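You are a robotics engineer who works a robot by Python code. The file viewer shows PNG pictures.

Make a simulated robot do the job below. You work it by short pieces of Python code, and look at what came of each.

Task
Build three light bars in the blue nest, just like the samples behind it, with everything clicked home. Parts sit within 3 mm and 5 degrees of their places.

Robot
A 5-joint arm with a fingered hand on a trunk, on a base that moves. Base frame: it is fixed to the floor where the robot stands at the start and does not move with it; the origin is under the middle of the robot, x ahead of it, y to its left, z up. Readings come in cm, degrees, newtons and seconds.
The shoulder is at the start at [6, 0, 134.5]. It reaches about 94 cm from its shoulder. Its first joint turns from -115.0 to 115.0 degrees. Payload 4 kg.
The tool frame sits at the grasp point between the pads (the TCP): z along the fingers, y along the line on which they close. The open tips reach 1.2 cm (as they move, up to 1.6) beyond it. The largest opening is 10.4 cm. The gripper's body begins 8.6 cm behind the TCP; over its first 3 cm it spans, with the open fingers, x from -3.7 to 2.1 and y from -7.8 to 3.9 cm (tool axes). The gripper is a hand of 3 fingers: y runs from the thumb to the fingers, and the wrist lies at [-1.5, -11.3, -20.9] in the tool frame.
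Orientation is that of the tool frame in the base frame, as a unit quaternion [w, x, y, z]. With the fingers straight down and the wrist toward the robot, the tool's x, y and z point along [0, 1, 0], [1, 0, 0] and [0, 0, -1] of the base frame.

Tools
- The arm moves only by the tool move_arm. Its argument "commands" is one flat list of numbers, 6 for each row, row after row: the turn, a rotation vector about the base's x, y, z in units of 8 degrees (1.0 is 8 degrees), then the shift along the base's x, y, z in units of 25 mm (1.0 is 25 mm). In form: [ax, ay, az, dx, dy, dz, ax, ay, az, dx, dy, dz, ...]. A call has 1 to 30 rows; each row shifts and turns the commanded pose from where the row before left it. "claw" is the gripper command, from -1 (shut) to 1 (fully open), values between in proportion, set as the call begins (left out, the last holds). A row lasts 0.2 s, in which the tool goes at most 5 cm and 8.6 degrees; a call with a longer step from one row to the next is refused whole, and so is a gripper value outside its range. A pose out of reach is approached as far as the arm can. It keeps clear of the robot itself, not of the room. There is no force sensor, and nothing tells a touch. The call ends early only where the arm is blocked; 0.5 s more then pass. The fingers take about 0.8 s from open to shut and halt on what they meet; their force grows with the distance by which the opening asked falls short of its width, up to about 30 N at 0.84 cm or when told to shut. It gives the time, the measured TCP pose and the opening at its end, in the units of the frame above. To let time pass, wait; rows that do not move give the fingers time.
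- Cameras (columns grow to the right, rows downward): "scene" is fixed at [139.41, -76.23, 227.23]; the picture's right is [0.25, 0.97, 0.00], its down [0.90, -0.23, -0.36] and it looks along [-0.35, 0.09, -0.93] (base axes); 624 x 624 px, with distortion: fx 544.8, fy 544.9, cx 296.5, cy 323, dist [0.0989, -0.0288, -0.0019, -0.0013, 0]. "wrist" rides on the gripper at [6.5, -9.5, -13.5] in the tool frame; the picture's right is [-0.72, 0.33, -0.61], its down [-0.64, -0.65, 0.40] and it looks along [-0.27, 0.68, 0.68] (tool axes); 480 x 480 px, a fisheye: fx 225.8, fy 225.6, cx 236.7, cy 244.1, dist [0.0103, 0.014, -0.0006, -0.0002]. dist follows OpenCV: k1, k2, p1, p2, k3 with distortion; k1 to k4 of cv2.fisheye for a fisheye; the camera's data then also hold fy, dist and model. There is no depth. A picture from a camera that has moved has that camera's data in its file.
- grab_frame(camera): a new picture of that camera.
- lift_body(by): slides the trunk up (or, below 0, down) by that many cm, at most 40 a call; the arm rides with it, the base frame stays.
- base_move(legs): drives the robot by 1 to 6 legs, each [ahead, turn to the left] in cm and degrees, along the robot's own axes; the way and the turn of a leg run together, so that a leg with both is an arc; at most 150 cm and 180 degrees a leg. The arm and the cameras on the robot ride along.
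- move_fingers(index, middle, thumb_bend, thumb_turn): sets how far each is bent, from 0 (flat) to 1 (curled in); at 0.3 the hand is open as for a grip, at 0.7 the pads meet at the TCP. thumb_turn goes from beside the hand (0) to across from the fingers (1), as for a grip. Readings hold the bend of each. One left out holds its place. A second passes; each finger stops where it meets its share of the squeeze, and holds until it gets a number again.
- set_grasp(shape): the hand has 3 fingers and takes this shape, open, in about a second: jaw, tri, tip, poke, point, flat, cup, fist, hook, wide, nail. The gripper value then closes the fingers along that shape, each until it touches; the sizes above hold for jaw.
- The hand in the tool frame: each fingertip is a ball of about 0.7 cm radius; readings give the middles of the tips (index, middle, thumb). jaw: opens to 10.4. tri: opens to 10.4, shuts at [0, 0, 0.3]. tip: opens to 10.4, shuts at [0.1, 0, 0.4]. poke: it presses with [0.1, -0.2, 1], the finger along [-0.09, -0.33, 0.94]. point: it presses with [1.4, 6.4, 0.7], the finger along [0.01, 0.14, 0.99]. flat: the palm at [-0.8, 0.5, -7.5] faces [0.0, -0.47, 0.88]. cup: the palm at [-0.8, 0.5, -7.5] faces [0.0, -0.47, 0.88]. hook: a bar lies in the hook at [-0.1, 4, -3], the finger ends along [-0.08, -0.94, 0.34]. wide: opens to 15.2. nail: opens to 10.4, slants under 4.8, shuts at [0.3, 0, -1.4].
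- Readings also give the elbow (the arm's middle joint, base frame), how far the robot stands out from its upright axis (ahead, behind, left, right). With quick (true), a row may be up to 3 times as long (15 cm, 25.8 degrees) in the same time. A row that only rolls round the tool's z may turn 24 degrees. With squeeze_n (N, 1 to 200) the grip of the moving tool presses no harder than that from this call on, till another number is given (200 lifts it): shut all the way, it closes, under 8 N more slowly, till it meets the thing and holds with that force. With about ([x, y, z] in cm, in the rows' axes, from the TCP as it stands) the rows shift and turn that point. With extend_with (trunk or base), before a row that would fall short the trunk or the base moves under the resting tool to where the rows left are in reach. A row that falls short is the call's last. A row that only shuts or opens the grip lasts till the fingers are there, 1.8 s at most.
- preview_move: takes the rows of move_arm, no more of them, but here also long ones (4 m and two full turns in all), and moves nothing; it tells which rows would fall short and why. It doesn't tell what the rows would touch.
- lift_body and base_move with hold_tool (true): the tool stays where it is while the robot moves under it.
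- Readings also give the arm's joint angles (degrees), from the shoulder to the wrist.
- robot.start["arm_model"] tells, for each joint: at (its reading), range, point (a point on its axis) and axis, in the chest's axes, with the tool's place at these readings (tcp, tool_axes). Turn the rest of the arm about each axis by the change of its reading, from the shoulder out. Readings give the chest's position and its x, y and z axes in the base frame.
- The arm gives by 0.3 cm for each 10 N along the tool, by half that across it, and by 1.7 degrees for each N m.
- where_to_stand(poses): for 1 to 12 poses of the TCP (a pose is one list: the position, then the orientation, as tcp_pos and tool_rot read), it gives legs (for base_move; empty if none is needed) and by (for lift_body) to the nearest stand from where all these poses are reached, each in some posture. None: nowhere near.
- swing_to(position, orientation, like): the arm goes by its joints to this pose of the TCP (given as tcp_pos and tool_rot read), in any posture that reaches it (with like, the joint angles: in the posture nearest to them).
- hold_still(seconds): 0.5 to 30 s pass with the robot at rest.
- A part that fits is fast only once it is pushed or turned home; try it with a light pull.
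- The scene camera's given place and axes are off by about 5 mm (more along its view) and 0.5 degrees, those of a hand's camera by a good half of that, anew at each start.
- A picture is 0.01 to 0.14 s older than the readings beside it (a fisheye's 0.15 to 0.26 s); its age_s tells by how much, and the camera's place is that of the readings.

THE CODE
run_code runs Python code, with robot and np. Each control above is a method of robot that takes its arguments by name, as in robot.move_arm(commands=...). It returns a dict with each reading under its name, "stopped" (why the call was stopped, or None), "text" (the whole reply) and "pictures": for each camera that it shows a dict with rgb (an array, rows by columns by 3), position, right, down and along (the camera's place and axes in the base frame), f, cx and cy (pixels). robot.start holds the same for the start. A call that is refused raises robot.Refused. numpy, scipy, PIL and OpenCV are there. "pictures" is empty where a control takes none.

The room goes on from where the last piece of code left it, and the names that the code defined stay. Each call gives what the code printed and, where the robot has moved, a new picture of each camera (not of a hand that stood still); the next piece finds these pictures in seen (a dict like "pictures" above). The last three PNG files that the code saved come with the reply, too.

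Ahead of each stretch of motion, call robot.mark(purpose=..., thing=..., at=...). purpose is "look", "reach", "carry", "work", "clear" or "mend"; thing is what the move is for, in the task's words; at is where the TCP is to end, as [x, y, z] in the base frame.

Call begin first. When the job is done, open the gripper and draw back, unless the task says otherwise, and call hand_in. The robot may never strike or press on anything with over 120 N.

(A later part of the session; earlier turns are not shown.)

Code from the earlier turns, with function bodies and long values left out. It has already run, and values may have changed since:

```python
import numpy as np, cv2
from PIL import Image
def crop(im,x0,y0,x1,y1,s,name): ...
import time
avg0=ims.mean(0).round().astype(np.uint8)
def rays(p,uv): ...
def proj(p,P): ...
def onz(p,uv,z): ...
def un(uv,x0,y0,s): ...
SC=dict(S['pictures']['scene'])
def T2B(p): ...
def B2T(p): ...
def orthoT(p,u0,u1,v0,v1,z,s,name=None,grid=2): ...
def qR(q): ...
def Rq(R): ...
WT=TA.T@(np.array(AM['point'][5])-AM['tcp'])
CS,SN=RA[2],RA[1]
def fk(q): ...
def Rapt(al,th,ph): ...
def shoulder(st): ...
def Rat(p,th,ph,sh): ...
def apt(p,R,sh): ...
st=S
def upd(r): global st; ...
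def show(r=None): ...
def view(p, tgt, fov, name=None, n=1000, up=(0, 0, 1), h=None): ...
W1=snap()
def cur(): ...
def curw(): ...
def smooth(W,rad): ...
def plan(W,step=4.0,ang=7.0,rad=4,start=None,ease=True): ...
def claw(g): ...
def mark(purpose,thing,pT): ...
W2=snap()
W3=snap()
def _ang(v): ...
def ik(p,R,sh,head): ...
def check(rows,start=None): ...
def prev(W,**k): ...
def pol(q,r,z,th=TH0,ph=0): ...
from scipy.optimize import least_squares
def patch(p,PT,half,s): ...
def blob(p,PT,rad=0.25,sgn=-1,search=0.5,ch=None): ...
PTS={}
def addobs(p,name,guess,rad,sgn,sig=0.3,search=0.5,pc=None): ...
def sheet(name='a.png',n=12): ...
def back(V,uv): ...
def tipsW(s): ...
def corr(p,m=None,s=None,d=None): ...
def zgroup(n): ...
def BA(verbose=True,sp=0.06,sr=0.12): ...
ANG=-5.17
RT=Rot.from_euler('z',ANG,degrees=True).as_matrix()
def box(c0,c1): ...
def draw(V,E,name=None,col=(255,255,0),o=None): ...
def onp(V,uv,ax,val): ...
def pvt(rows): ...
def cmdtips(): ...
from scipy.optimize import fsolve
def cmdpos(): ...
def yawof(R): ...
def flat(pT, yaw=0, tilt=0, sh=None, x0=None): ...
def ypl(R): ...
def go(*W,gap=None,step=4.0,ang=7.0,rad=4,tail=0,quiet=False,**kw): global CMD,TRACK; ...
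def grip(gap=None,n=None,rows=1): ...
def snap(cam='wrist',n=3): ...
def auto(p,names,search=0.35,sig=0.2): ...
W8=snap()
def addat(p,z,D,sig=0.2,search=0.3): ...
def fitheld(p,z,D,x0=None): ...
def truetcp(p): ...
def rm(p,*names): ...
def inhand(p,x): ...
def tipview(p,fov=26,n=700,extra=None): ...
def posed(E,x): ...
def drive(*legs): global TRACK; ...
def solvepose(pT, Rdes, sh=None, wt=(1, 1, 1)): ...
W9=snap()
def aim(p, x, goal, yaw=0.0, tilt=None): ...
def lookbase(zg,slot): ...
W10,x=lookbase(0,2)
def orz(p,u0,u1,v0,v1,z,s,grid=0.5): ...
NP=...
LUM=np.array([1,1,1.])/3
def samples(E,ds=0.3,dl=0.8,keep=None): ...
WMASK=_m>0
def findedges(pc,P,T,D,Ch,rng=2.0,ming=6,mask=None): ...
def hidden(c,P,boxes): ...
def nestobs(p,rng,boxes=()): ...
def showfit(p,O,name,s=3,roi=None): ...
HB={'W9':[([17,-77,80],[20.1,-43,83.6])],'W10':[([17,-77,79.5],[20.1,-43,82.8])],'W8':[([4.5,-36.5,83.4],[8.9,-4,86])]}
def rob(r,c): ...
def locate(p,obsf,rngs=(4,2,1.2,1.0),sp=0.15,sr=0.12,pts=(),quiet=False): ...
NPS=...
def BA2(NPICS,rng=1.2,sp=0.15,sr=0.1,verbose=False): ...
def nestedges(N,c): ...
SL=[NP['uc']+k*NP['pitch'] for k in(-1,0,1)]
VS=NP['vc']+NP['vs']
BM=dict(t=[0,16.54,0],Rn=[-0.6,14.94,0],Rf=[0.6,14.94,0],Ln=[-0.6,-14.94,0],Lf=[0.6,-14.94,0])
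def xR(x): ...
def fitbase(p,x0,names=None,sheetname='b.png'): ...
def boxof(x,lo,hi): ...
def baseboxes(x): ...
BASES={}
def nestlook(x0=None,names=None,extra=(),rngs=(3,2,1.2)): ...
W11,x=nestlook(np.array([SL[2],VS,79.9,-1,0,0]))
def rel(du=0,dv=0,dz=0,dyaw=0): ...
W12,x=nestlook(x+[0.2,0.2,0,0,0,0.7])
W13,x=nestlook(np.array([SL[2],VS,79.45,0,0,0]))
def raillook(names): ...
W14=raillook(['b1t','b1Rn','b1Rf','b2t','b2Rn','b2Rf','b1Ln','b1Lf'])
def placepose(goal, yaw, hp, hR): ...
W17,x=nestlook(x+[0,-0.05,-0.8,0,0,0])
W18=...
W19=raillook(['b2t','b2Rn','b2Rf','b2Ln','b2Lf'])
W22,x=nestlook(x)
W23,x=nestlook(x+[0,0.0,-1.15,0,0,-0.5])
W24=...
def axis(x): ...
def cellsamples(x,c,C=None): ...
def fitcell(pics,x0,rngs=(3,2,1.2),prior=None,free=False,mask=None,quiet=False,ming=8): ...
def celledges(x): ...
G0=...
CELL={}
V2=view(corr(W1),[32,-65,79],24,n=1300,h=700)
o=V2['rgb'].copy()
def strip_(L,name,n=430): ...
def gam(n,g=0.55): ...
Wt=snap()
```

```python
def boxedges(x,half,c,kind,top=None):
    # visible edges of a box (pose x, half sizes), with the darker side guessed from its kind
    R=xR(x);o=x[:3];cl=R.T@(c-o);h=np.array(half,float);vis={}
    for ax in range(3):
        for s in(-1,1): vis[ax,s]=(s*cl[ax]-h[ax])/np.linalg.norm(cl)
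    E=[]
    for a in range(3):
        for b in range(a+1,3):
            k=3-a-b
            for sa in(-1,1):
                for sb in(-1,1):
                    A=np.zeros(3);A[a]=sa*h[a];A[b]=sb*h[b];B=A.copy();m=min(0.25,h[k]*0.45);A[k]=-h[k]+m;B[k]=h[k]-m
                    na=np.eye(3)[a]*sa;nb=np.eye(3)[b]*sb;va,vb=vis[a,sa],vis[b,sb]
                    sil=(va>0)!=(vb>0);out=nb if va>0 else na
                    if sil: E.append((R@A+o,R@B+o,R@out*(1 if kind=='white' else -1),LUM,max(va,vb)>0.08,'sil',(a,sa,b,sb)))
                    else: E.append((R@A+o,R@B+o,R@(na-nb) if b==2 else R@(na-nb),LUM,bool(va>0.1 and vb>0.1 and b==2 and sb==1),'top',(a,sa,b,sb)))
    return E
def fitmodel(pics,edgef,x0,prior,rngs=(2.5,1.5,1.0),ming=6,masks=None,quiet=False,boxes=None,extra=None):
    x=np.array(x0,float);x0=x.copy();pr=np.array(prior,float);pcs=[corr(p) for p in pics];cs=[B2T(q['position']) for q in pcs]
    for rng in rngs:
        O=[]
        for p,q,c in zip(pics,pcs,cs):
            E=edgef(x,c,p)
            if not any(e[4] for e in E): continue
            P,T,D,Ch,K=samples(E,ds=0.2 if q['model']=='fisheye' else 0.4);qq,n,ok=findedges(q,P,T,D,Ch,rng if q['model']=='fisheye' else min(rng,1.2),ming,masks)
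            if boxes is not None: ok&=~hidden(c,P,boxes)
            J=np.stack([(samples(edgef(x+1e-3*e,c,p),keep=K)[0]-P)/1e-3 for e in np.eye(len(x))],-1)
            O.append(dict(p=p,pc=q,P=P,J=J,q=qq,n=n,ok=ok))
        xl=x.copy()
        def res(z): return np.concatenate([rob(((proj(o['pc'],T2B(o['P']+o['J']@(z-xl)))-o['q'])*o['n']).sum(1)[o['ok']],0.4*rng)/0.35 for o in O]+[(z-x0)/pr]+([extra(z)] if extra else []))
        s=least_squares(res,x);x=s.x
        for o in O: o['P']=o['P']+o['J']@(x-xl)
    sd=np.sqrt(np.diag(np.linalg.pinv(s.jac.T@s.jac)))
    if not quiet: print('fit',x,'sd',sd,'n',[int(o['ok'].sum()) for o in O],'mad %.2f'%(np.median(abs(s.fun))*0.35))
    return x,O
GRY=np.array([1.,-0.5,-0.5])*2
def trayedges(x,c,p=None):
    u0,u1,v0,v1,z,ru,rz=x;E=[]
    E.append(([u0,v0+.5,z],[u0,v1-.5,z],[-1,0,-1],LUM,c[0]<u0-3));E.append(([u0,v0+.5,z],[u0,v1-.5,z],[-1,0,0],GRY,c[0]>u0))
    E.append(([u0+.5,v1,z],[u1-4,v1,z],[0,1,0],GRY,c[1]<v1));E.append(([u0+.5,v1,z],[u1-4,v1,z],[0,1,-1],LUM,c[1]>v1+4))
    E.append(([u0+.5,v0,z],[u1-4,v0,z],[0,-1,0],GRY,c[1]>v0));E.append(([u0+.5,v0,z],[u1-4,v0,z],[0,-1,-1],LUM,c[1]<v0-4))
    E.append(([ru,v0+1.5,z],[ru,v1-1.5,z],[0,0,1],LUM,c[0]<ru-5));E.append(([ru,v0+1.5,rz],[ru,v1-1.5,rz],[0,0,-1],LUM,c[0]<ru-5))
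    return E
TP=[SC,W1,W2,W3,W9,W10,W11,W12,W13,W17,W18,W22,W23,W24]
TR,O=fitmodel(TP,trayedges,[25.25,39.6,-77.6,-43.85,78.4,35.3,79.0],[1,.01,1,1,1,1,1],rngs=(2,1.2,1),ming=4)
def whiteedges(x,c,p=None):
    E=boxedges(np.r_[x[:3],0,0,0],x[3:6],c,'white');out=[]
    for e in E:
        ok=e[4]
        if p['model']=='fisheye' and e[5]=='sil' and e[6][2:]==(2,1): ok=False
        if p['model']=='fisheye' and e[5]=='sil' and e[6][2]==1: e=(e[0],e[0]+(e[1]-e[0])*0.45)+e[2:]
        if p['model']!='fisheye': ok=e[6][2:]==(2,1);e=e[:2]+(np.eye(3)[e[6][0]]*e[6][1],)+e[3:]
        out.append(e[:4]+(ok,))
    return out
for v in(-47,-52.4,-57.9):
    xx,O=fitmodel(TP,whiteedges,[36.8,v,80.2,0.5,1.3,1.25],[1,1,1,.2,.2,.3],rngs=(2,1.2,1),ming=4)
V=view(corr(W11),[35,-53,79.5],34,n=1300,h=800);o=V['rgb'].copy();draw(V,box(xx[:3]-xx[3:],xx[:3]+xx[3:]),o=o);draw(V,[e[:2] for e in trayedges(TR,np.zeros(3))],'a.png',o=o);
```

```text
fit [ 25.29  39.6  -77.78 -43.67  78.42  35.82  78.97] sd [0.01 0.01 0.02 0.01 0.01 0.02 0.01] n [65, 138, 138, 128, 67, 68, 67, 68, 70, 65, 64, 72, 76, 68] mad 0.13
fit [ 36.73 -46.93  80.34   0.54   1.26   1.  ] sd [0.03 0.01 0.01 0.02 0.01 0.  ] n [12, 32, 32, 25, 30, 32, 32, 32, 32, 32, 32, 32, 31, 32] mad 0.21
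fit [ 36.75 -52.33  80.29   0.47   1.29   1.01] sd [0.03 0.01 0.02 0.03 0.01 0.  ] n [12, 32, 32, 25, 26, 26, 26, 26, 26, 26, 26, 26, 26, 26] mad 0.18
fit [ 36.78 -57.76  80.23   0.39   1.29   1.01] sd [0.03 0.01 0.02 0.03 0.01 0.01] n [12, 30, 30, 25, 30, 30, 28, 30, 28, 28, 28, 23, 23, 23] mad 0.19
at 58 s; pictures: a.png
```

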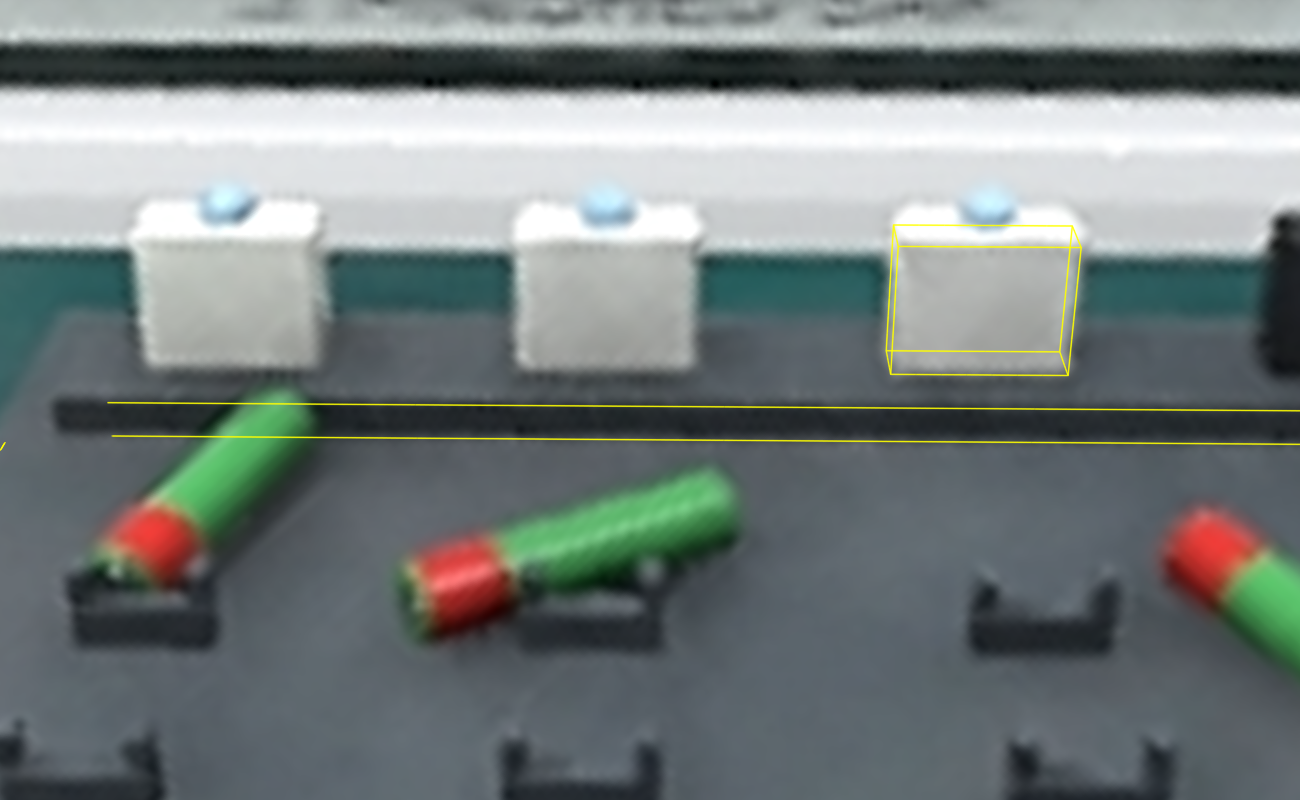

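```python
from scipy.optimize import minimize
ZTR=78.42
def basepose():
    b=st['robot x, y, heading'];c=B2T(np.r_[(np.array(b[:2])+np.array(st['chest position'][:2]))/2,0]);return np.array([c[0],c[1],b[2]-ANG])
def roll_(b,legs,n=12):
    out=[np.array(b,float)]
    for L,T in legs:
        x,y,h=out[-1];t=np.linspace(0,1,n+1)[1:];a=np.radians(T)*t;ch=L*t*np.sinc(a/2/np.pi);hh=np.radians(h)+a/2
        out+=list(np.c_[x+ch*np.cos(hh),y+ch*np.sin(hh),h+T*t])
    return np.array(out)
def thph(psi):
    # pitch and roll for a level closing line that is yawed by psi against the arm's plane (180: wrist beyond the tool)
    psi=(psi+180)%360-180;fl=abs(psi)>90;ps=(psi+360)%360-180 if fl else psi
    s=np.sin(np.radians(ps))/CS;ph=np.degrees(np.arcsin(s));th=np.degrees(np.arctan(SN/CS/np.cos(np.radians(ph))))
    return (-th,(ph+360)%360-180) if fl else (th,ph)
def target(pT,yaw,psi):
    al=yaw-psi;al=(al+180)%360-180;R=Rapt(al,*thph(psi));return np.array(pT)+R@WT,al,R
LEG=np.array([6.5,-4.5])
def standcost(b,w,al,srng):
    h=np.radians(b[2]);sh=b[:2]+6*np.array([np.cos(h),np.sin(h)]);e=np.array([np.cos(np.radians(al)),np.sin(np.radians(al))]);d=w[:2]-sh
    s=d@e;off=e[0]*d[1]-e[1]*d[0];q=al-b[2];qm=88+np.clip((s-42),0,16)
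    return off,s,q,max(0,srng[0]-s)**2+max(0,s-srng[1])**2+max(0,q-qm)**2*0.3+max(0,-60-q)**2*0.3
def pathcost(P): return (np.maximum(0,P[:,0]+21)**2).max()+(np.maximum(0,37-np.linalg.norm(P[:,:2]-LEG,axis=1))**2).max()+(np.maximum(0,-62-P[:,0])**2).max()
def planseq(tg,b0=None,nl=None,tries=14,verbose=True):
    # tg: list of (TCP, yaw, psi); one arc (or nl[i] arcs) to each stand, planned together
    b0=basepose() if b0 is None else np.array(b0,float);nl=nl or [1]*len(tg);TG=[target(*t[:3]) for t in tg];rs=np.random.RandomState(0)
    SR=[(t[3] if len(t)>3 else (33,62)) for t in tg]
    def ev(z,rep=False):
        b=b0;c=0;i=0;out=[]
        for (w,al,R),n,sr in zip(TG,nl,SR):
            legs=z[i:i+2*n].reshape(n,2);i+=2*n;P=roll_(b,legs,8);b=P[-1];off,s,q,pen=standcost(b,w,al,sr);pen+=pathcost(P[1:])
            c+=np.sqrt(legs[:,0]**2+(0.45*legs[:,1])**2+4).sum()+4*(off**2*2+pen)+np.maximum(0,abs(legs[:,0])-148).sum()*10
            out.append((legs,b,off,s,q,pen))
        return out if rep else c
    best=None
    for k in range(tries):
        z=[];b=b0
        for (w,al,R),n,sr in zip(TG,nl,SR):
            s=rs.uniform(*sr);g=w[:2]-s*np.array([np.cos(np.radians(al)),np.sin(np.radians(al))]);g[0]=min(g[0],-24);d=g-b[:2];a=(np.degrees(np.arctan2(d[1],d[0]))-b[2]+180)%360-180;L=np.linalg.norm(d)
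            if abs(a)>90: a=(a+360)%360-180;L=-L
            legs=np.array([[L/n,2*a/n]]*n)+rs.randn(n,2)*[4,12 if n==1 else 35];z+=list(legs.ravel());b=roll_(b,legs)[-1]
        r=minimize(ev,np.array(z),method='BFGS',options=dict(maxiter=300))
        if best is None or r.fun<best.fun: best=r
    out=ev(best.x,True)
    if verbose:
        print('cost %.1f'%best.fun)
        for o,t in zip(out,TG): print('  legs',o[0].round(1).tolist(),'stand',o[1],'al %.0f off %.2f s %.1f q %.0f pen %.2f'%((t[1],)+tuple(o[2:])))
    return out
HOLD={'A':VS+0.87,'B':VS-4.48}
print(basepose(),[ (p,np.round(thph(p),1)) for p in (30,35,38,41,180,210,150)])
t0=time.time()
for psi in(-30,-34,-38):
    o=planseq([([32.1,-71.0,79.5],-76,psi),([SL[2],HOLD['B'],80.6],0,psi),([28.7,-74.3,80],89,40),([SL[2],HOLD['A'],80.6],0,40)],tries=4)
print(time.time()-t0)
```

```text
[-34.18 -55.93 -87.53] [(30, array([44. , 38.8])), (35, array([47.3, 45.9])), (38, array([49.8, 50.4])), (41, array([52.9, 55.2])), (180, array([ -37., -180.])), (210, array([ -44. , -141.2])), (150, array([-44. , 141.2]))]
cost 637.7
  legs [[-42.3, -42.4]] stand [ -20.9   -16.79 -129.96] al -46 off 3.06 s 60.1 q 84 pen 48.58
  legs [[82.5, 58.7]] stand [-35.44 -94.38 -71.27] al 30 off 0.98 s 47.5 q 101 pen 18.24
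  legs [[28.9, 23.1]] stand [ -20.94 -119.19  -48.14] al 49 off -0.11 s 50.7 q 97 pen 0.05
  legs [[-119.0, -74.2]] stand [ -30.18   -8.68 -122.3 ] al -40 off 0.09 s 52.8 q 82 pen 0.01
cost 406.9
  legs [[-36.3, -52.0]] stand [ -20.17  -23.77 -139.55] al -42 off 2.29 s 55.2 q 98 pen 17.46
  legs [[82.4, 76.7]] stand [-35.02 -98.7  -62.87] al 34 off 0.43 s 47.8 q 97 pen 2.80
  legs [[24.9, 14.8]] stand [ -20.93 -119.19  -48.11] al 49 off -0.11 s 50.7 q 97 pen 0.05
  legs [[-119.0, -74.2]] stand [ -30.18   -8.68 -122.33] al -40 off 0.09 s 52.8 q 82 pen 0.01
cost 295.9
  legs [[-32.7, -51.0]] stand [ -21.81  -26.86 -138.57] al -38 off 0.64 s 53.5 q 101 pen 1.20
  legs [[83.6, 80.2]] stand [ -33.12 -102.96  -58.34] al 38 off 0.43 s 47.4 q 96 pen 2.60
  legs [[20.3, 10.2]] stand [ -20.96 -119.23  -48.14] al 49 off -0.11 s 50.8 q 97 pen 0.04
  legs [[-119.1, -74.2]] stand [ -30.18   -8.68 -122.33] al -40 off 0.09 s 52.8 q 82 pen 0.01
6.153615713119507
at 58 s; pictures: none, as the robot has not moved
```

```python
crop(avg0,300,0,480,250,5,'a.png')
S1=snap('scene',2);crop(S1['rgb'],210,40,410,360,4,'b.png')
```

```text
at 58 s; pictures: a.png, b.png
```

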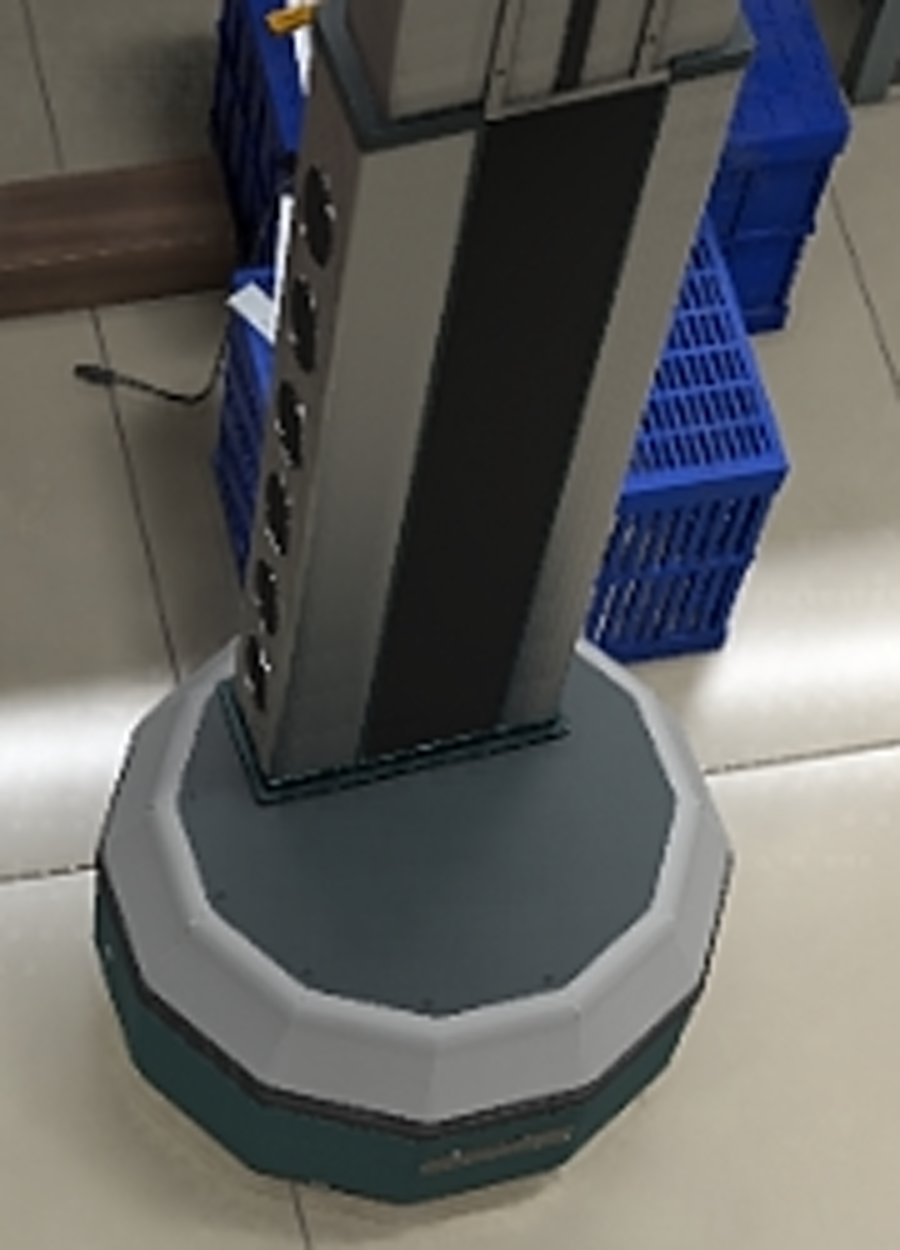

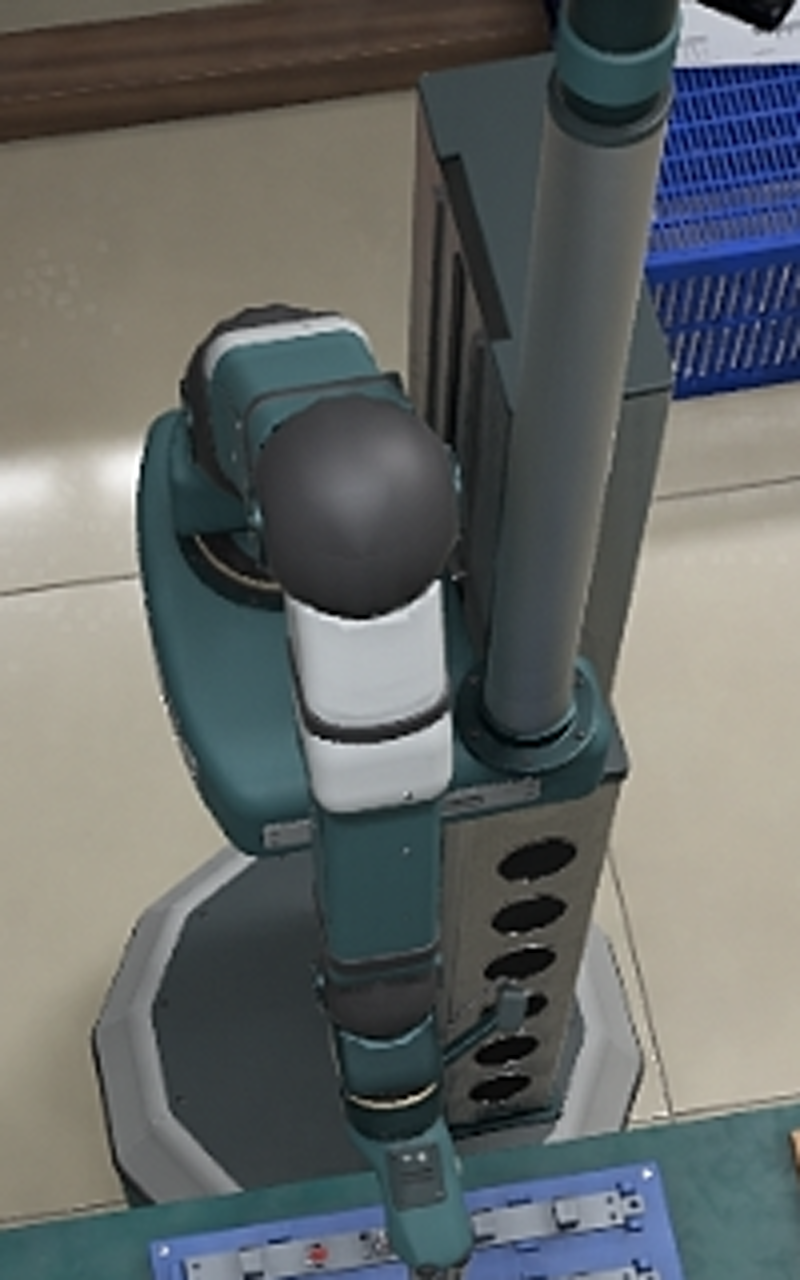

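```python
CS_=corr(SC)
for z in(24,27,30,33):
    print(z,onz(CS_,un([[178,800],[678,795],[437,1015],[270,780],[558,715],[232,672]],300,0,5),z)[:,:2].round(1).tolist())
for z in(85,90,95): print(z,onz(CS_,un([[358,152],[750,62]],300,0,5),z)[:,:2].round(1).tolist())
print(onz(CS_,un([[400,1203]],300,0,5),3))
```

```text
24 [[-7.0, -20.5], [4.3, 22.3], [20.1, -5.1], [-6.9, -12.0], [-6.6, 14.8], [-18.9, -11.9]]
27 [[-4.8, -21.3], [6.3, 20.8], [21.9, -6.1], [-4.7, -12.9], [-4.5, 13.5], [-16.6, -12.9]]
30 [[-2.7, -22.1], [8.3, 19.4], [23.6, -7.2], [-2.5, -13.9], [-2.3, 12.1], [-14.2, -13.8]]
33 [[-0.5, -22.9], [10.3, 17.9], [25.4, -8.2], [-0.4, -14.8], [-0.1, 10.8], [-11.9, -14.8]]
85 [[-9.6, -11.1], [-9.7, 16.8]]
90 [[-4.4, -13.4], [-4.5, 13.5]]
95 [[0.9, -15.7], [0.8, 10.2]]
[[26.17 -7.21  3.  ]]
at 58 s; pictures: none, as the robot has not moved
```

```python
COL=np.array([[-4.5,13.3],[-16.8,13.3],[-4.5,-13.3],[-16.8,-13.3]])
def pathcost(P):
    h=np.radians(P[:,2])[:,None];cu=(P[:,:1]+COL[:,0]*np.cos(h)-COL[:,1]*np.sin(h)).max(1)
    return (np.maximum(0,cu+8)**2).max()+(np.maximum(0,P[:,0]+16)**2).max()+(np.maximum(0,37-np.linalg.norm(P[:,:2]-LEG,axis=1))**2).max()+(np.maximum(0,-62-P[:,0])**2).max()
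for psi,nl in((-34,[2,2,1,2]),(-38,[2,2,1,2]),(-38,[2,1,1,1])):
    o=planseq([([32.1,-71.0,79.5],-76,psi),([SL[2],HOLD['B'],80.6],0,psi),([28.7,-74.3,80],89,40),([SL[2],HOLD['A'],80.6],0,40)],nl=nl,tries=5)
```

```text
cost 274.9
  legs [[-19.6, -18.3], [-21.4, 12.3]] stand [-28.33 -15.5  -93.5 ] al -42 off 0.35 s 62.2 q 51 pen 0.28
  legs [[54.5, -10.5], [27.9, 49.2]] stand [-31.61 -95.88 -54.77] al 34 off 0.04 s 42.6 q 89 pen 0.01
  legs [[23.4, 15.5]] stand [ -15.7  -112.96  -39.3 ] al 49 off -0.20 s 41.7 q 88 pen 0.12
  legs [[-26.9, -45.8], [-79.4, -7.0]] stand [-29.91 -10.49 -92.06] al -40 off 0.09 s 48.5 q 52 pen 0.01
cost 257.8
  legs [[-14.5, -19.5], [-19.5, -2.6]] stand [ -26.18  -23.07 -109.7 ] al -38 off 0.13 s 56.3 q 72 pen 0.00
  legs [[58.6, 19.9], [20.4, 39.6]] stand [-29.22 -99.37 -50.2 ] al 38 off 0.03 s 41.3 q 88 pen 0.01
  legs [[19.2, 10.9]] stand [ -15.63 -112.85  -39.3 ] al 49 off -0.23 s 41.6 q 88 pen 0.16
  legs [[-26.9, -45.7], [-79.3, -7.0]] stand [-29.91 -10.49 -92.  ] al -40 off 0.09 s 48.5 q 52 pen 0.01
cost 280.3
  legs [[-24.0, -8.1], [-12.4, -33.9]] stand [ -28.82  -20.66 -129.48] al -38 off 0.16 s 61.9 q 91 pen 0.02
  legs [[85.0, 78.9]] stand [-28.86 -99.14 -50.58] al 38 off 0.07 s 40.9 q 89 pen 0.10
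  legs [[19.0, 11.1]] stand [ -15.46 -112.55  -39.5 ] al 49 off -0.29 s 41.2 q 89 pen 0.37
  legs [[-115.2, -84.9]] stand [ -30.18   -8.65 -124.37] al -40 off 0.10 s 53.0 q 84 pen 0.01
at 58 s; pictures: none, as the robot has not moved
```

```python
pc=corr(Wt);t,R=truetcp(Wt);V=view(pc,t+R@[0,-0.3,0.3],60,n=1000)
def intool(V,uv,xp,t,R):
    c=R.T@(B2T(V['position'])-t);d=R.T@(rays(V,[uv])[0]@RT);return c+d*(xp-c[0])/d[0]
print('mid DIP',intool(V,[478,352],-0.2,t,R),'mid PIP',intool(V,[402,272],-0.2,t,R),'idx PIP',intool(V,[305,255],0.9,t,R),'idx DIP',intool(V,[322,322],0.85,t,R),'thumb IP',intool(V,[640,640],0.9,t,R))
Image.fromarray(view(pc,t+R@[0,2.5,-1.5],28,n=900)['rgb']).save('a.png');gam('a.png',0.6)
V=view(corr(W8),truetcp(W8)[0]+truetcp(W8)[1]@[0,2.5,-1.5],28,n=900);Image.fromarray(V['rgb']).save('b.png');gam('b.png',0.6)
```

```text
mid DIP [-0.2   0.73 -2.74] mid PIP [-0.2   3.42 -2.88] idx PIP [ 0.9   5.6  -2.44] idx DIP [ 0.85  5.47 -0.75] thumb IP [ 0.9  -5.23 -1.95]
at 58 s; pictures: a.png, b.png
```

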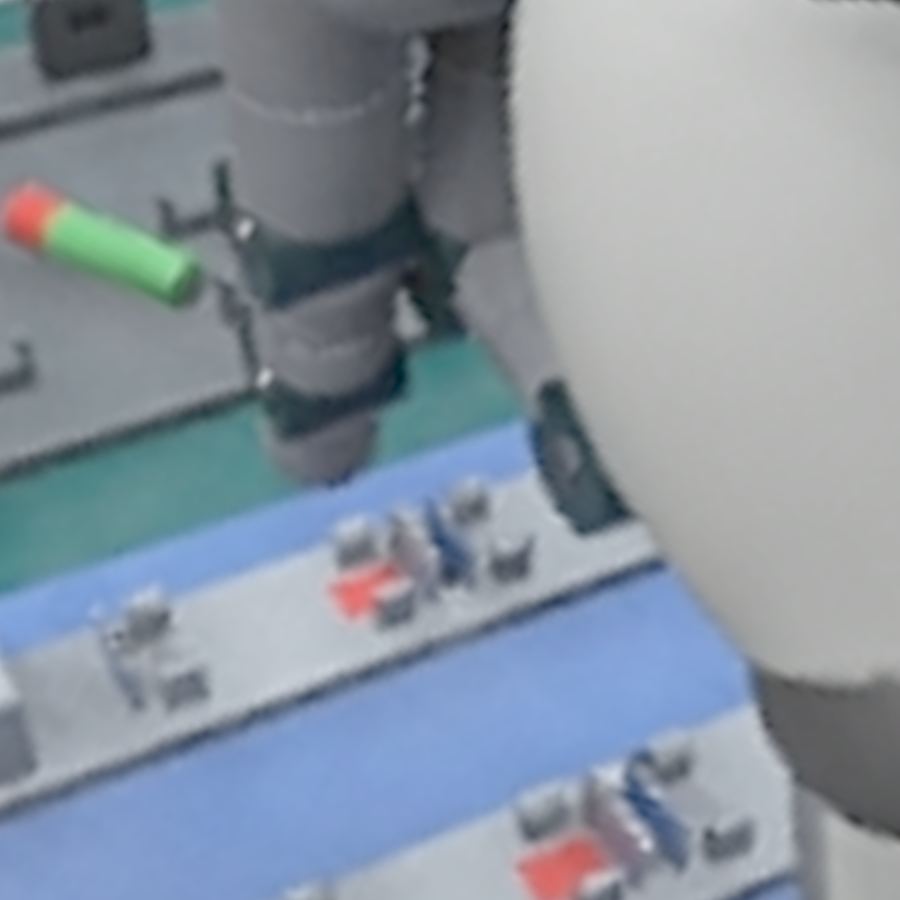

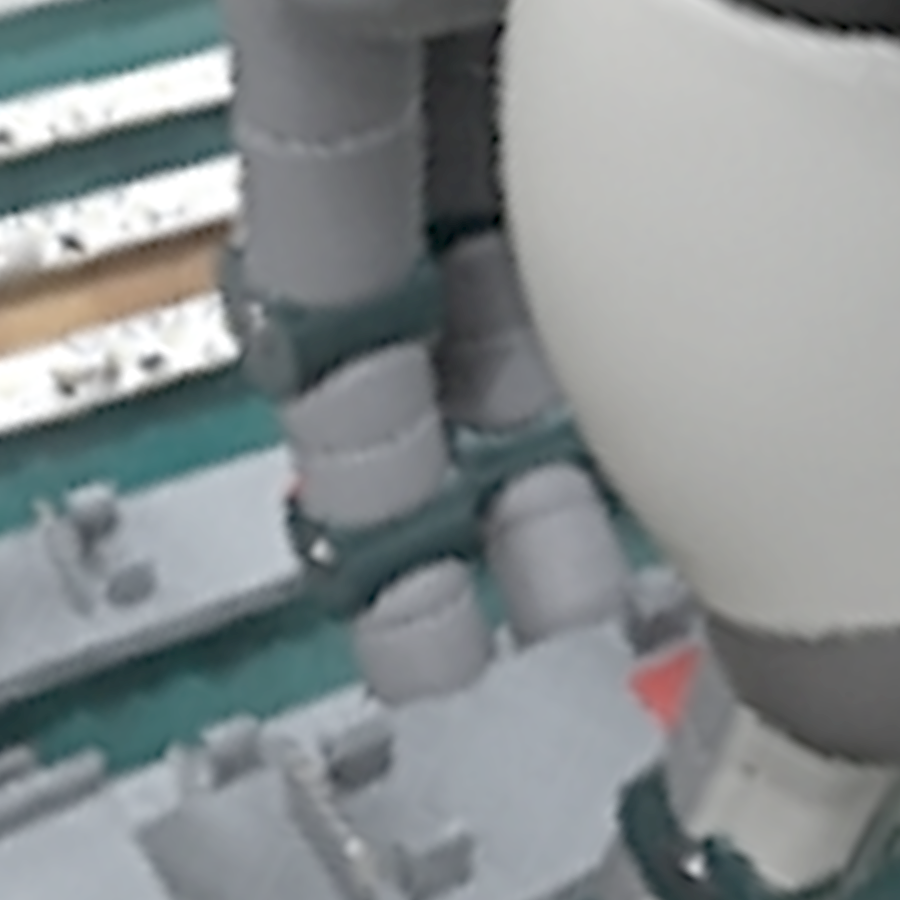

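```python
HOLD={'A':0.85,'B':-4.55}
seq=[([28.7,-74.3,80],89.5,40),([SL[2],VS+HOLD['B'],80.6],0,40),([32.1,-71.0,79.5],-76,-36),([SL[2],VS+HOLD['A'],80.6],0,-36)]
for nl in([1,1,1,2],[2,1,1,2],[1,2,1,2],[1,1,2,2]):
    o=planseq(seq,nl=nl,tries=5)
```

```text
cost 414.2
  legs [[56.9, 42.8]] stand [ -11.65 -106.79  -44.69] al 50 off -1.66 s 34.9 q 94 pen 36.65
  legs [[-98.1, -69.8]] stand [ -28.29  -16.14 -114.5 ] al -40 off 0.28 s 49.2 q 75 pen 0.10
  legs [[1.4, 6.5]] stand [ -28.8   -17.45 -107.96] al -40 off 0.08 s 62.2 q 68 pen 0.07
  legs [[55.1, 32.0], [17.0, 23.7]] stand [-23.23 -86.98 -52.16] al 36 off -0.05 s 32.9 q 88 pen 0.01
cost 272.4
  legs [[43.2, 15.4], [19.3, 31.9]] stand [ -15.93 -114.21  -40.18] al 50 off -0.07 s 42.9 q 90 pen 0.21
  legs [[-109.0, -85.2]] stand [ -28.41  -15.8  -125.35] al -40 off 0.29 s 50.7 q 85 pen 0.12
  legs [[1.7, 19.7]] stand [ -29.14  -17.32 -105.62] al -40 off 0.09 s 62.3 q 66 pen 0.10
  legs [[54.0, 27.7], [18.1, 25.8]] stand [-23.23 -86.97 -52.17] al 36 off -0.05 s 32.9 q 88 pen 0.02
cost 405.9
  legs [[56.9, 42.9]] stand [ -11.65 -106.73  -44.63] al 50 off -1.69 s 34.8 q 94 pen 36.46
  legs [[-50.6, -48.6], [-43.1, 2.7]] stand [-27.85 -17.87 -90.57] al -40 off 0.17 s 45.6 q 51 pen 0.03
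  legs [[1.4, -1.6]] stand [-27.88 -19.25 -92.15] al -40 off 0.04 s 58.9 q 52 pen 0.01
  legs [[45.6, -1.2], [23.7, 41.1]] stand [-23.19 -86.96 -52.22] al 36 off -0.03 s 32.9 q 88 pen 0.03
cost 415.5
  legs [[56.9, 42.8]] stand [ -11.65 -106.78  -44.68] al 50 off -1.66 s 34.9 q 94 pen 36.63
  legs [[-98.3, -69.7]] stand [ -28.4   -16.01 -114.41] al -40 off 0.25 s 49.4 q 74 pen 0.06
  legs [[0.8, 4.3], [0.7, 3.7]] stand [ -28.92  -17.42 -106.45] al -40 off 0.07 s 62.1 q 66 pen 0.05
  legs [[54.2, 29.0], [17.7, 25.2]] stand [-23.23 -86.98 -52.17] al 36 off -0.05 s 32.9 q 88 pen 0.01
at 58 s; pictures: none, as the robot has not moved
```

```python
mark('reach','first cell',[28.7,-74.3,80])
drive([43.2,15.4],[19.3,31.9])
def flat(pT,yaw=0,tilt=0,sh=None,x0=None):
    sh=shoulder(st) if sh is None else sh;p=T2B(pT)
    if x0 is None:
        d=B2T(p)-B2T(sh);ps=(yaw-np.degrees(np.arctan2(d[1],d[0]))+180)%360-180
        ps=np.clip(ps,-45,45) if abs(ps)<90 else 180+np.clip(ps%360-180,-45,45);x0=np.array(thph(ps))+[0,0.01]
    def f(x):
        R=Rat(p,x[0],x[1],sh)[0];return [np.degrees(np.arcsin(R[2,1]))-tilt,(yawof(R)-yaw+180)%360-180]
    x,info,ok,msg=fsolve(f,x0,full_output=True)
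    if np.abs(f(x)).max()>0.01: raise RuntimeError('no such pose')
    return [pT[0],pT[1],pT[2],x[0],x[1]]
def Rw(wq): return RT.T@Rat(T2B(wq[:3]),wq[3],wq[4],shoulder(st))[0]
TIP=np.array([0.03,-0.03,0.35])
def pinch(q,yaw,tilt=0,off=None):
    off=TIP if off is None else off;wq=flat(q,yaw,tilt)
    for i in range(2): wq=flat(np.array(q)-Rw(wq)@off,yaw,tilt,x0=wq[3:])
    return wq
w1=pinch([28.75,-74.28,81.9],89.5);print(np.array(w1),ypl(RT@Rw(w1)))
go([26,-77,86,w1[3],w1[4]],w1,gap=2.4,tail=1)
print(st['fingertips'])
```

```text
t 62.5 tcpT [ 17.03 -85.45  86.03] al,th,ph,off [48.6  37.13 -0.99 -0.05] gap 9.54 shT [ -10.78 -119.32  118.38] head -40.43 q [-88.9, 40.7, 0.0, 133.2, 0.0, -31.0, 0.8]
[ 28.56 -74.25  82.2   50.6   51.76] [ 89.5   -0.   -37.37]
t 71.7 tcp [ 28.59 -74.33  82.1 ] yaw,tilt,lean [ 89.48  -0.01 -37.49] gap 2.42 rows 11 err [ 0.03 -0.08 -0.1 ] rot [-0.01 -0.12 -0.02]
[[-0.02, 1.94, 0.45], [-0.85, -0.45, -4.64], [-0.08, -1.89, 0.22]]
at 72 s; pictures: scene, wrist
```

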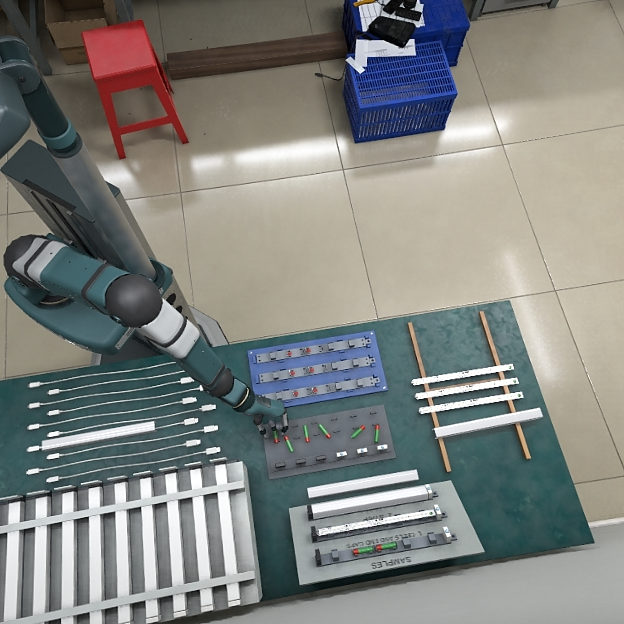

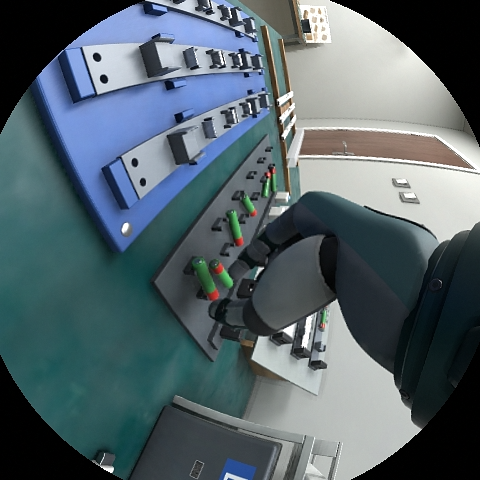

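```python
for k in BASES: BASES[k]=np.array([SL[k],VS,79.49,0,0,0]) if False else np.r_[BASES[k][:2],79.49,0,0,BASES[k][5]*0.5]
XB=[]   # other things that hide edges
def trayobs(p,rng,boxes=()):
    pc=corr(p);c=B2T(pc['position']);E=trayedges(TR,c);P,T,D,Ch,K=samples(E);q,n,ok=findedges(pc,P,T,D,Ch,rng,4)
    ok&=~hidden(c,P,boxes);return dict(p=p,c=c,K=K,q=q,n=n,ok=ok,P=P)
def allboxes(): return XB+sum([baseboxes(b) for b in BASES.values()],[])
def look(rngs=(3.5,2,1.2),extra=(),tray=True,name=None,p=None):
    p=p or snap();bx=allboxes()+list(extra);HB[p['id']]=bx
    O=locate(p,lambda r:[nestobs(p,r,bx)]+([trayobs(p,r,bx)] if tray else []),rngs=rngs)
    print('   true-aim',truetcp(p)[0]-B2T(cmdpos()),'ypl',ypl(RT@truetcp(p)[1]))
    if name: showfit(p,O,name,2)
    return p
def chroma(p):
    q=dict(p);a=p['rgb'].astype(np.float32);q['rgb']=np.clip(a/(a.sum(2,keepdims=True)+45)*330,0,255);return q
W25=look(name='a.png')
for k in(1,2,3): print(CELL[k]);fitcell([chroma(W25),chroma(SC)],CELL[k],free=True)
V=view(corr(W25),[29.5,-72.5,80],36,n=1000);o=V['rgb'].copy()
Image.fromarray(o).save('b.png');view(corr(W25),[16,-73,79.5],70,'c.png',1100);
```

```text
W27 d [ 0.11  0.17 -0.01 -0.17 -0.1  -0.1 ] n 190 mad px 0.11 true tcp [ 28.7  -74.16  82.09]
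   true-aim [ 0.14  0.09 -0.11] ypl [ 89.38  -0.17 -37.59]
[ 28.68 -74.28  79.75  -0.79  -0.7 ]
cell [ 28.64 -74.12  79.76   2.46  -2.37   4.54   0.51   1.2 ] sd [0.03 0.02 0.02 0.96 0.94] n [21, 36] mad 0.21
[ 31.54 -71.18  79.17 194.11   0.5 ]
cell [ 29.83 -71.39  79.14 195.12  -1.94   0.87   0.51   1.06] sd [0.39 0.1  0.03 1.92 2.46] n [15, 31] mad 0.28
[ 29.7  -66.09  79.11   0.91  -0.21]
cell [ 29.75 -66.08  79.38   0.54   0.2    4.64   0.55   1.21] sd [0.03 0.02 0.02 0.84 0.8 ] n [17, 37] mad 0.17
at 72 s; pictures: scene, wrist, a.png, b.png, c.png
```

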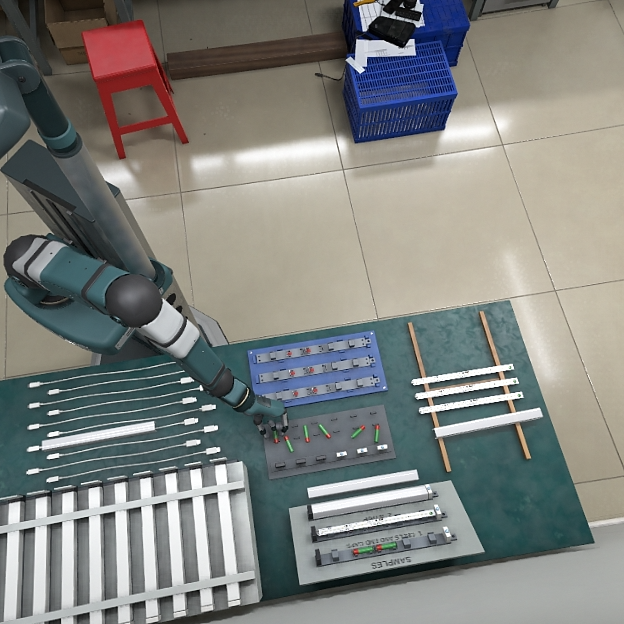

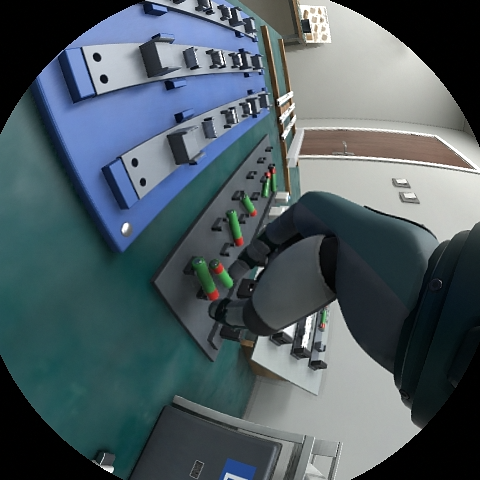

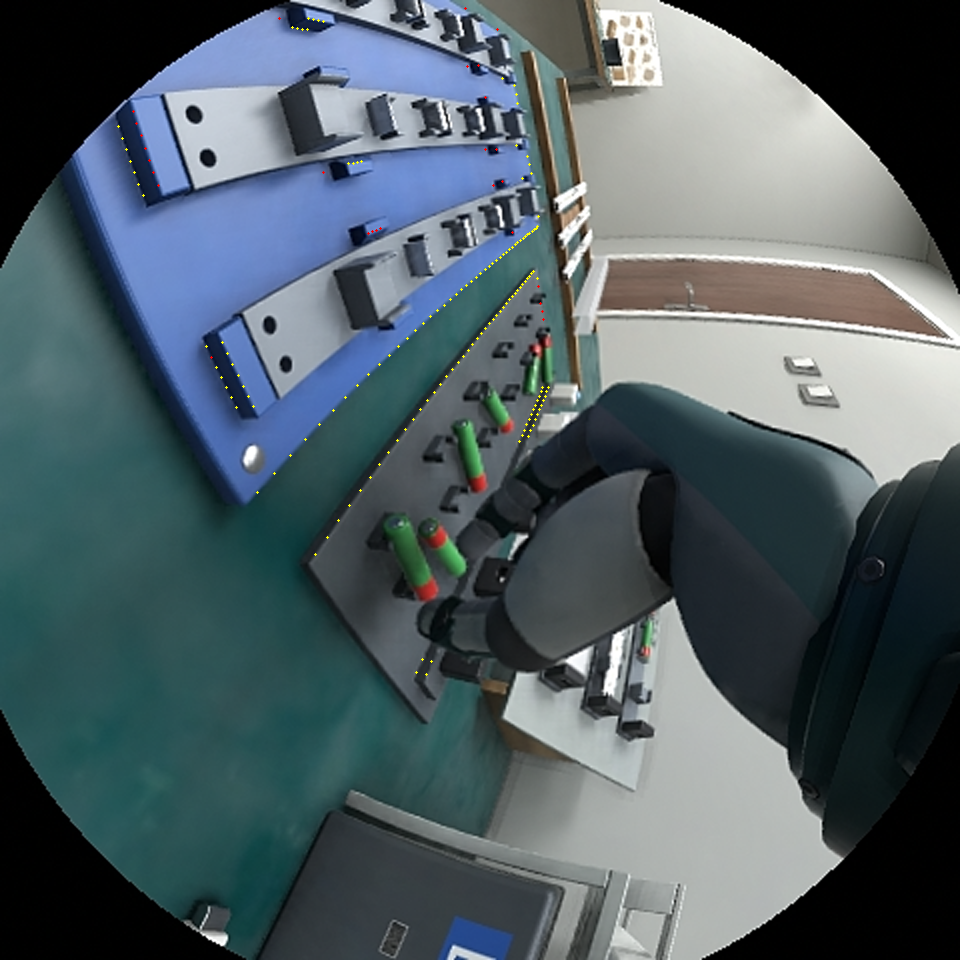

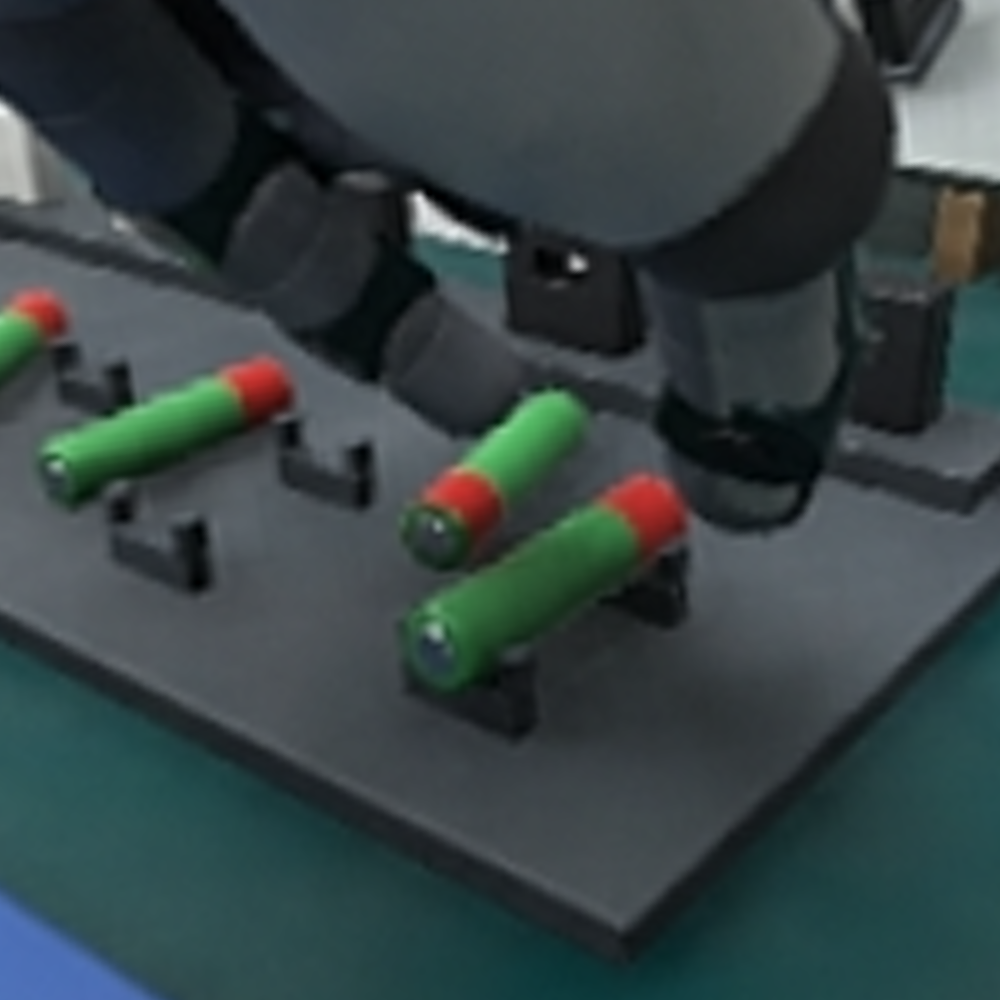

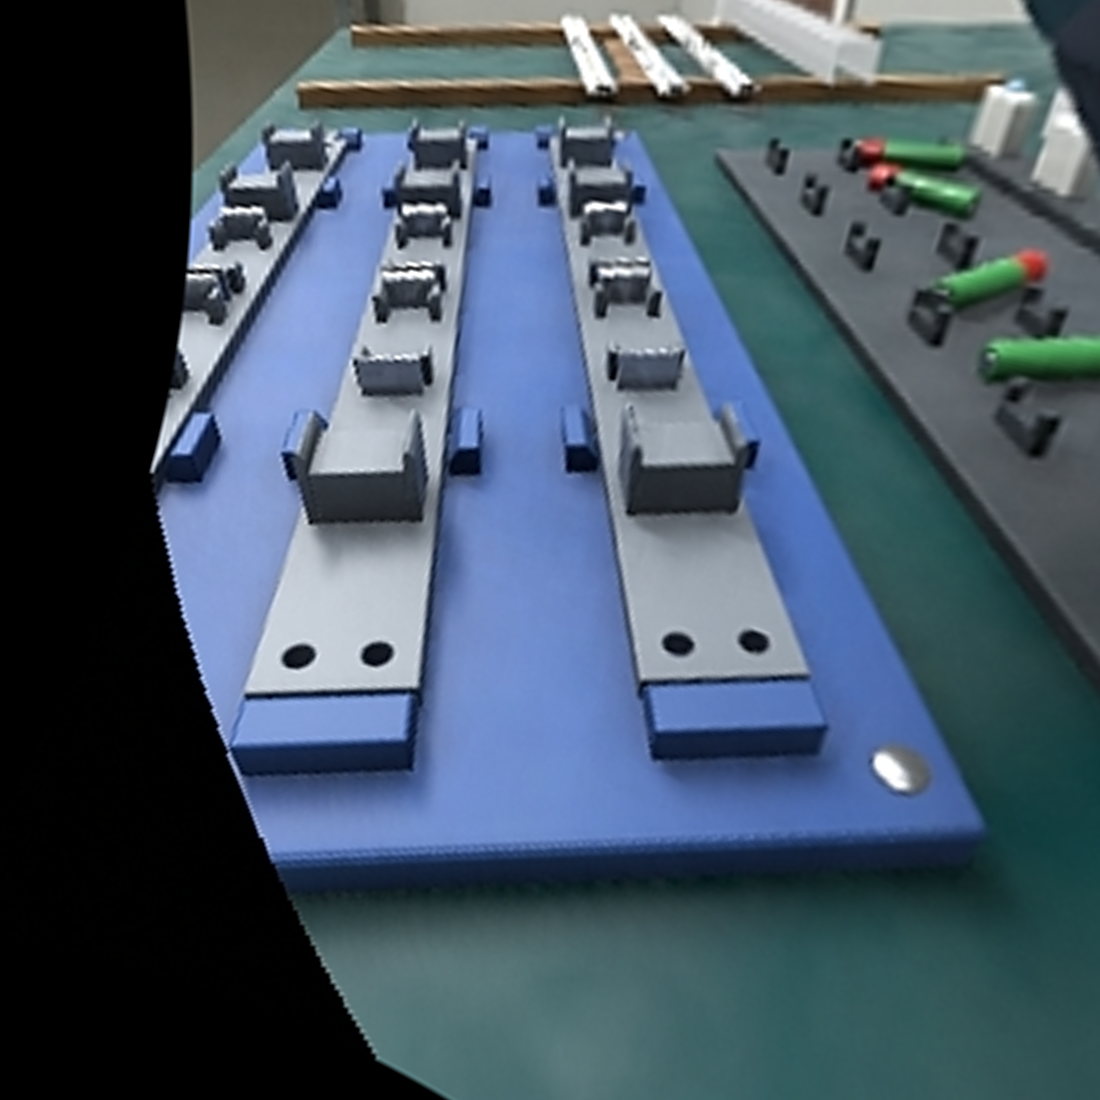

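```python
NP['sd']=1.0;NPS.update(sd=0.3,gl=0.1)
def zgroup(n):
    if n[0]=='b': return 'b'
    if n[0] in 'scn': return n[0]
for k in range(3):
    for n in BM: PTS['n%d%s'%(k,n)]=xR(BASES[k])@BM[n]+BASES[k][:3]
def visible(p,P,boxes=(),maxd=32,minel=0.25):
    pc=corr(p);uv=proj(pc,T2B(P));c=B2T(pc['position']);d=np.linalg.norm(c-P);i=np.round(uv).astype(int)
    if not(6<i[0]<474 and 6<i[1]<474): return False
    return bool(WMASK[i[1]-4:i[1]+5,i[0]-4:i[0]+5].all() and d<maxd and (c[2]-P[2])/d>minel and not hidden(c,np.array([P+[0,0,0.05]]),boxes)[0])
def autoall(p,ks,boxes=()):
    bx=list(boxes)+sum([baseboxes(BASES[k])[8:] for k in ks],[])
    auto(p,[n for n in PTS if (n[0]=='n' and int(n[1]) in ks or n[0]=='s') and visible(p,PTS[n],bx)],0.3)
autoall(W13,[2]);autoall(W18,[1,2]);autoall(W24,[0,1,2]);autoall(W25,[0,1,2]);sheet('a.png')
```

```text
at 72 s; pictures: a.png
```

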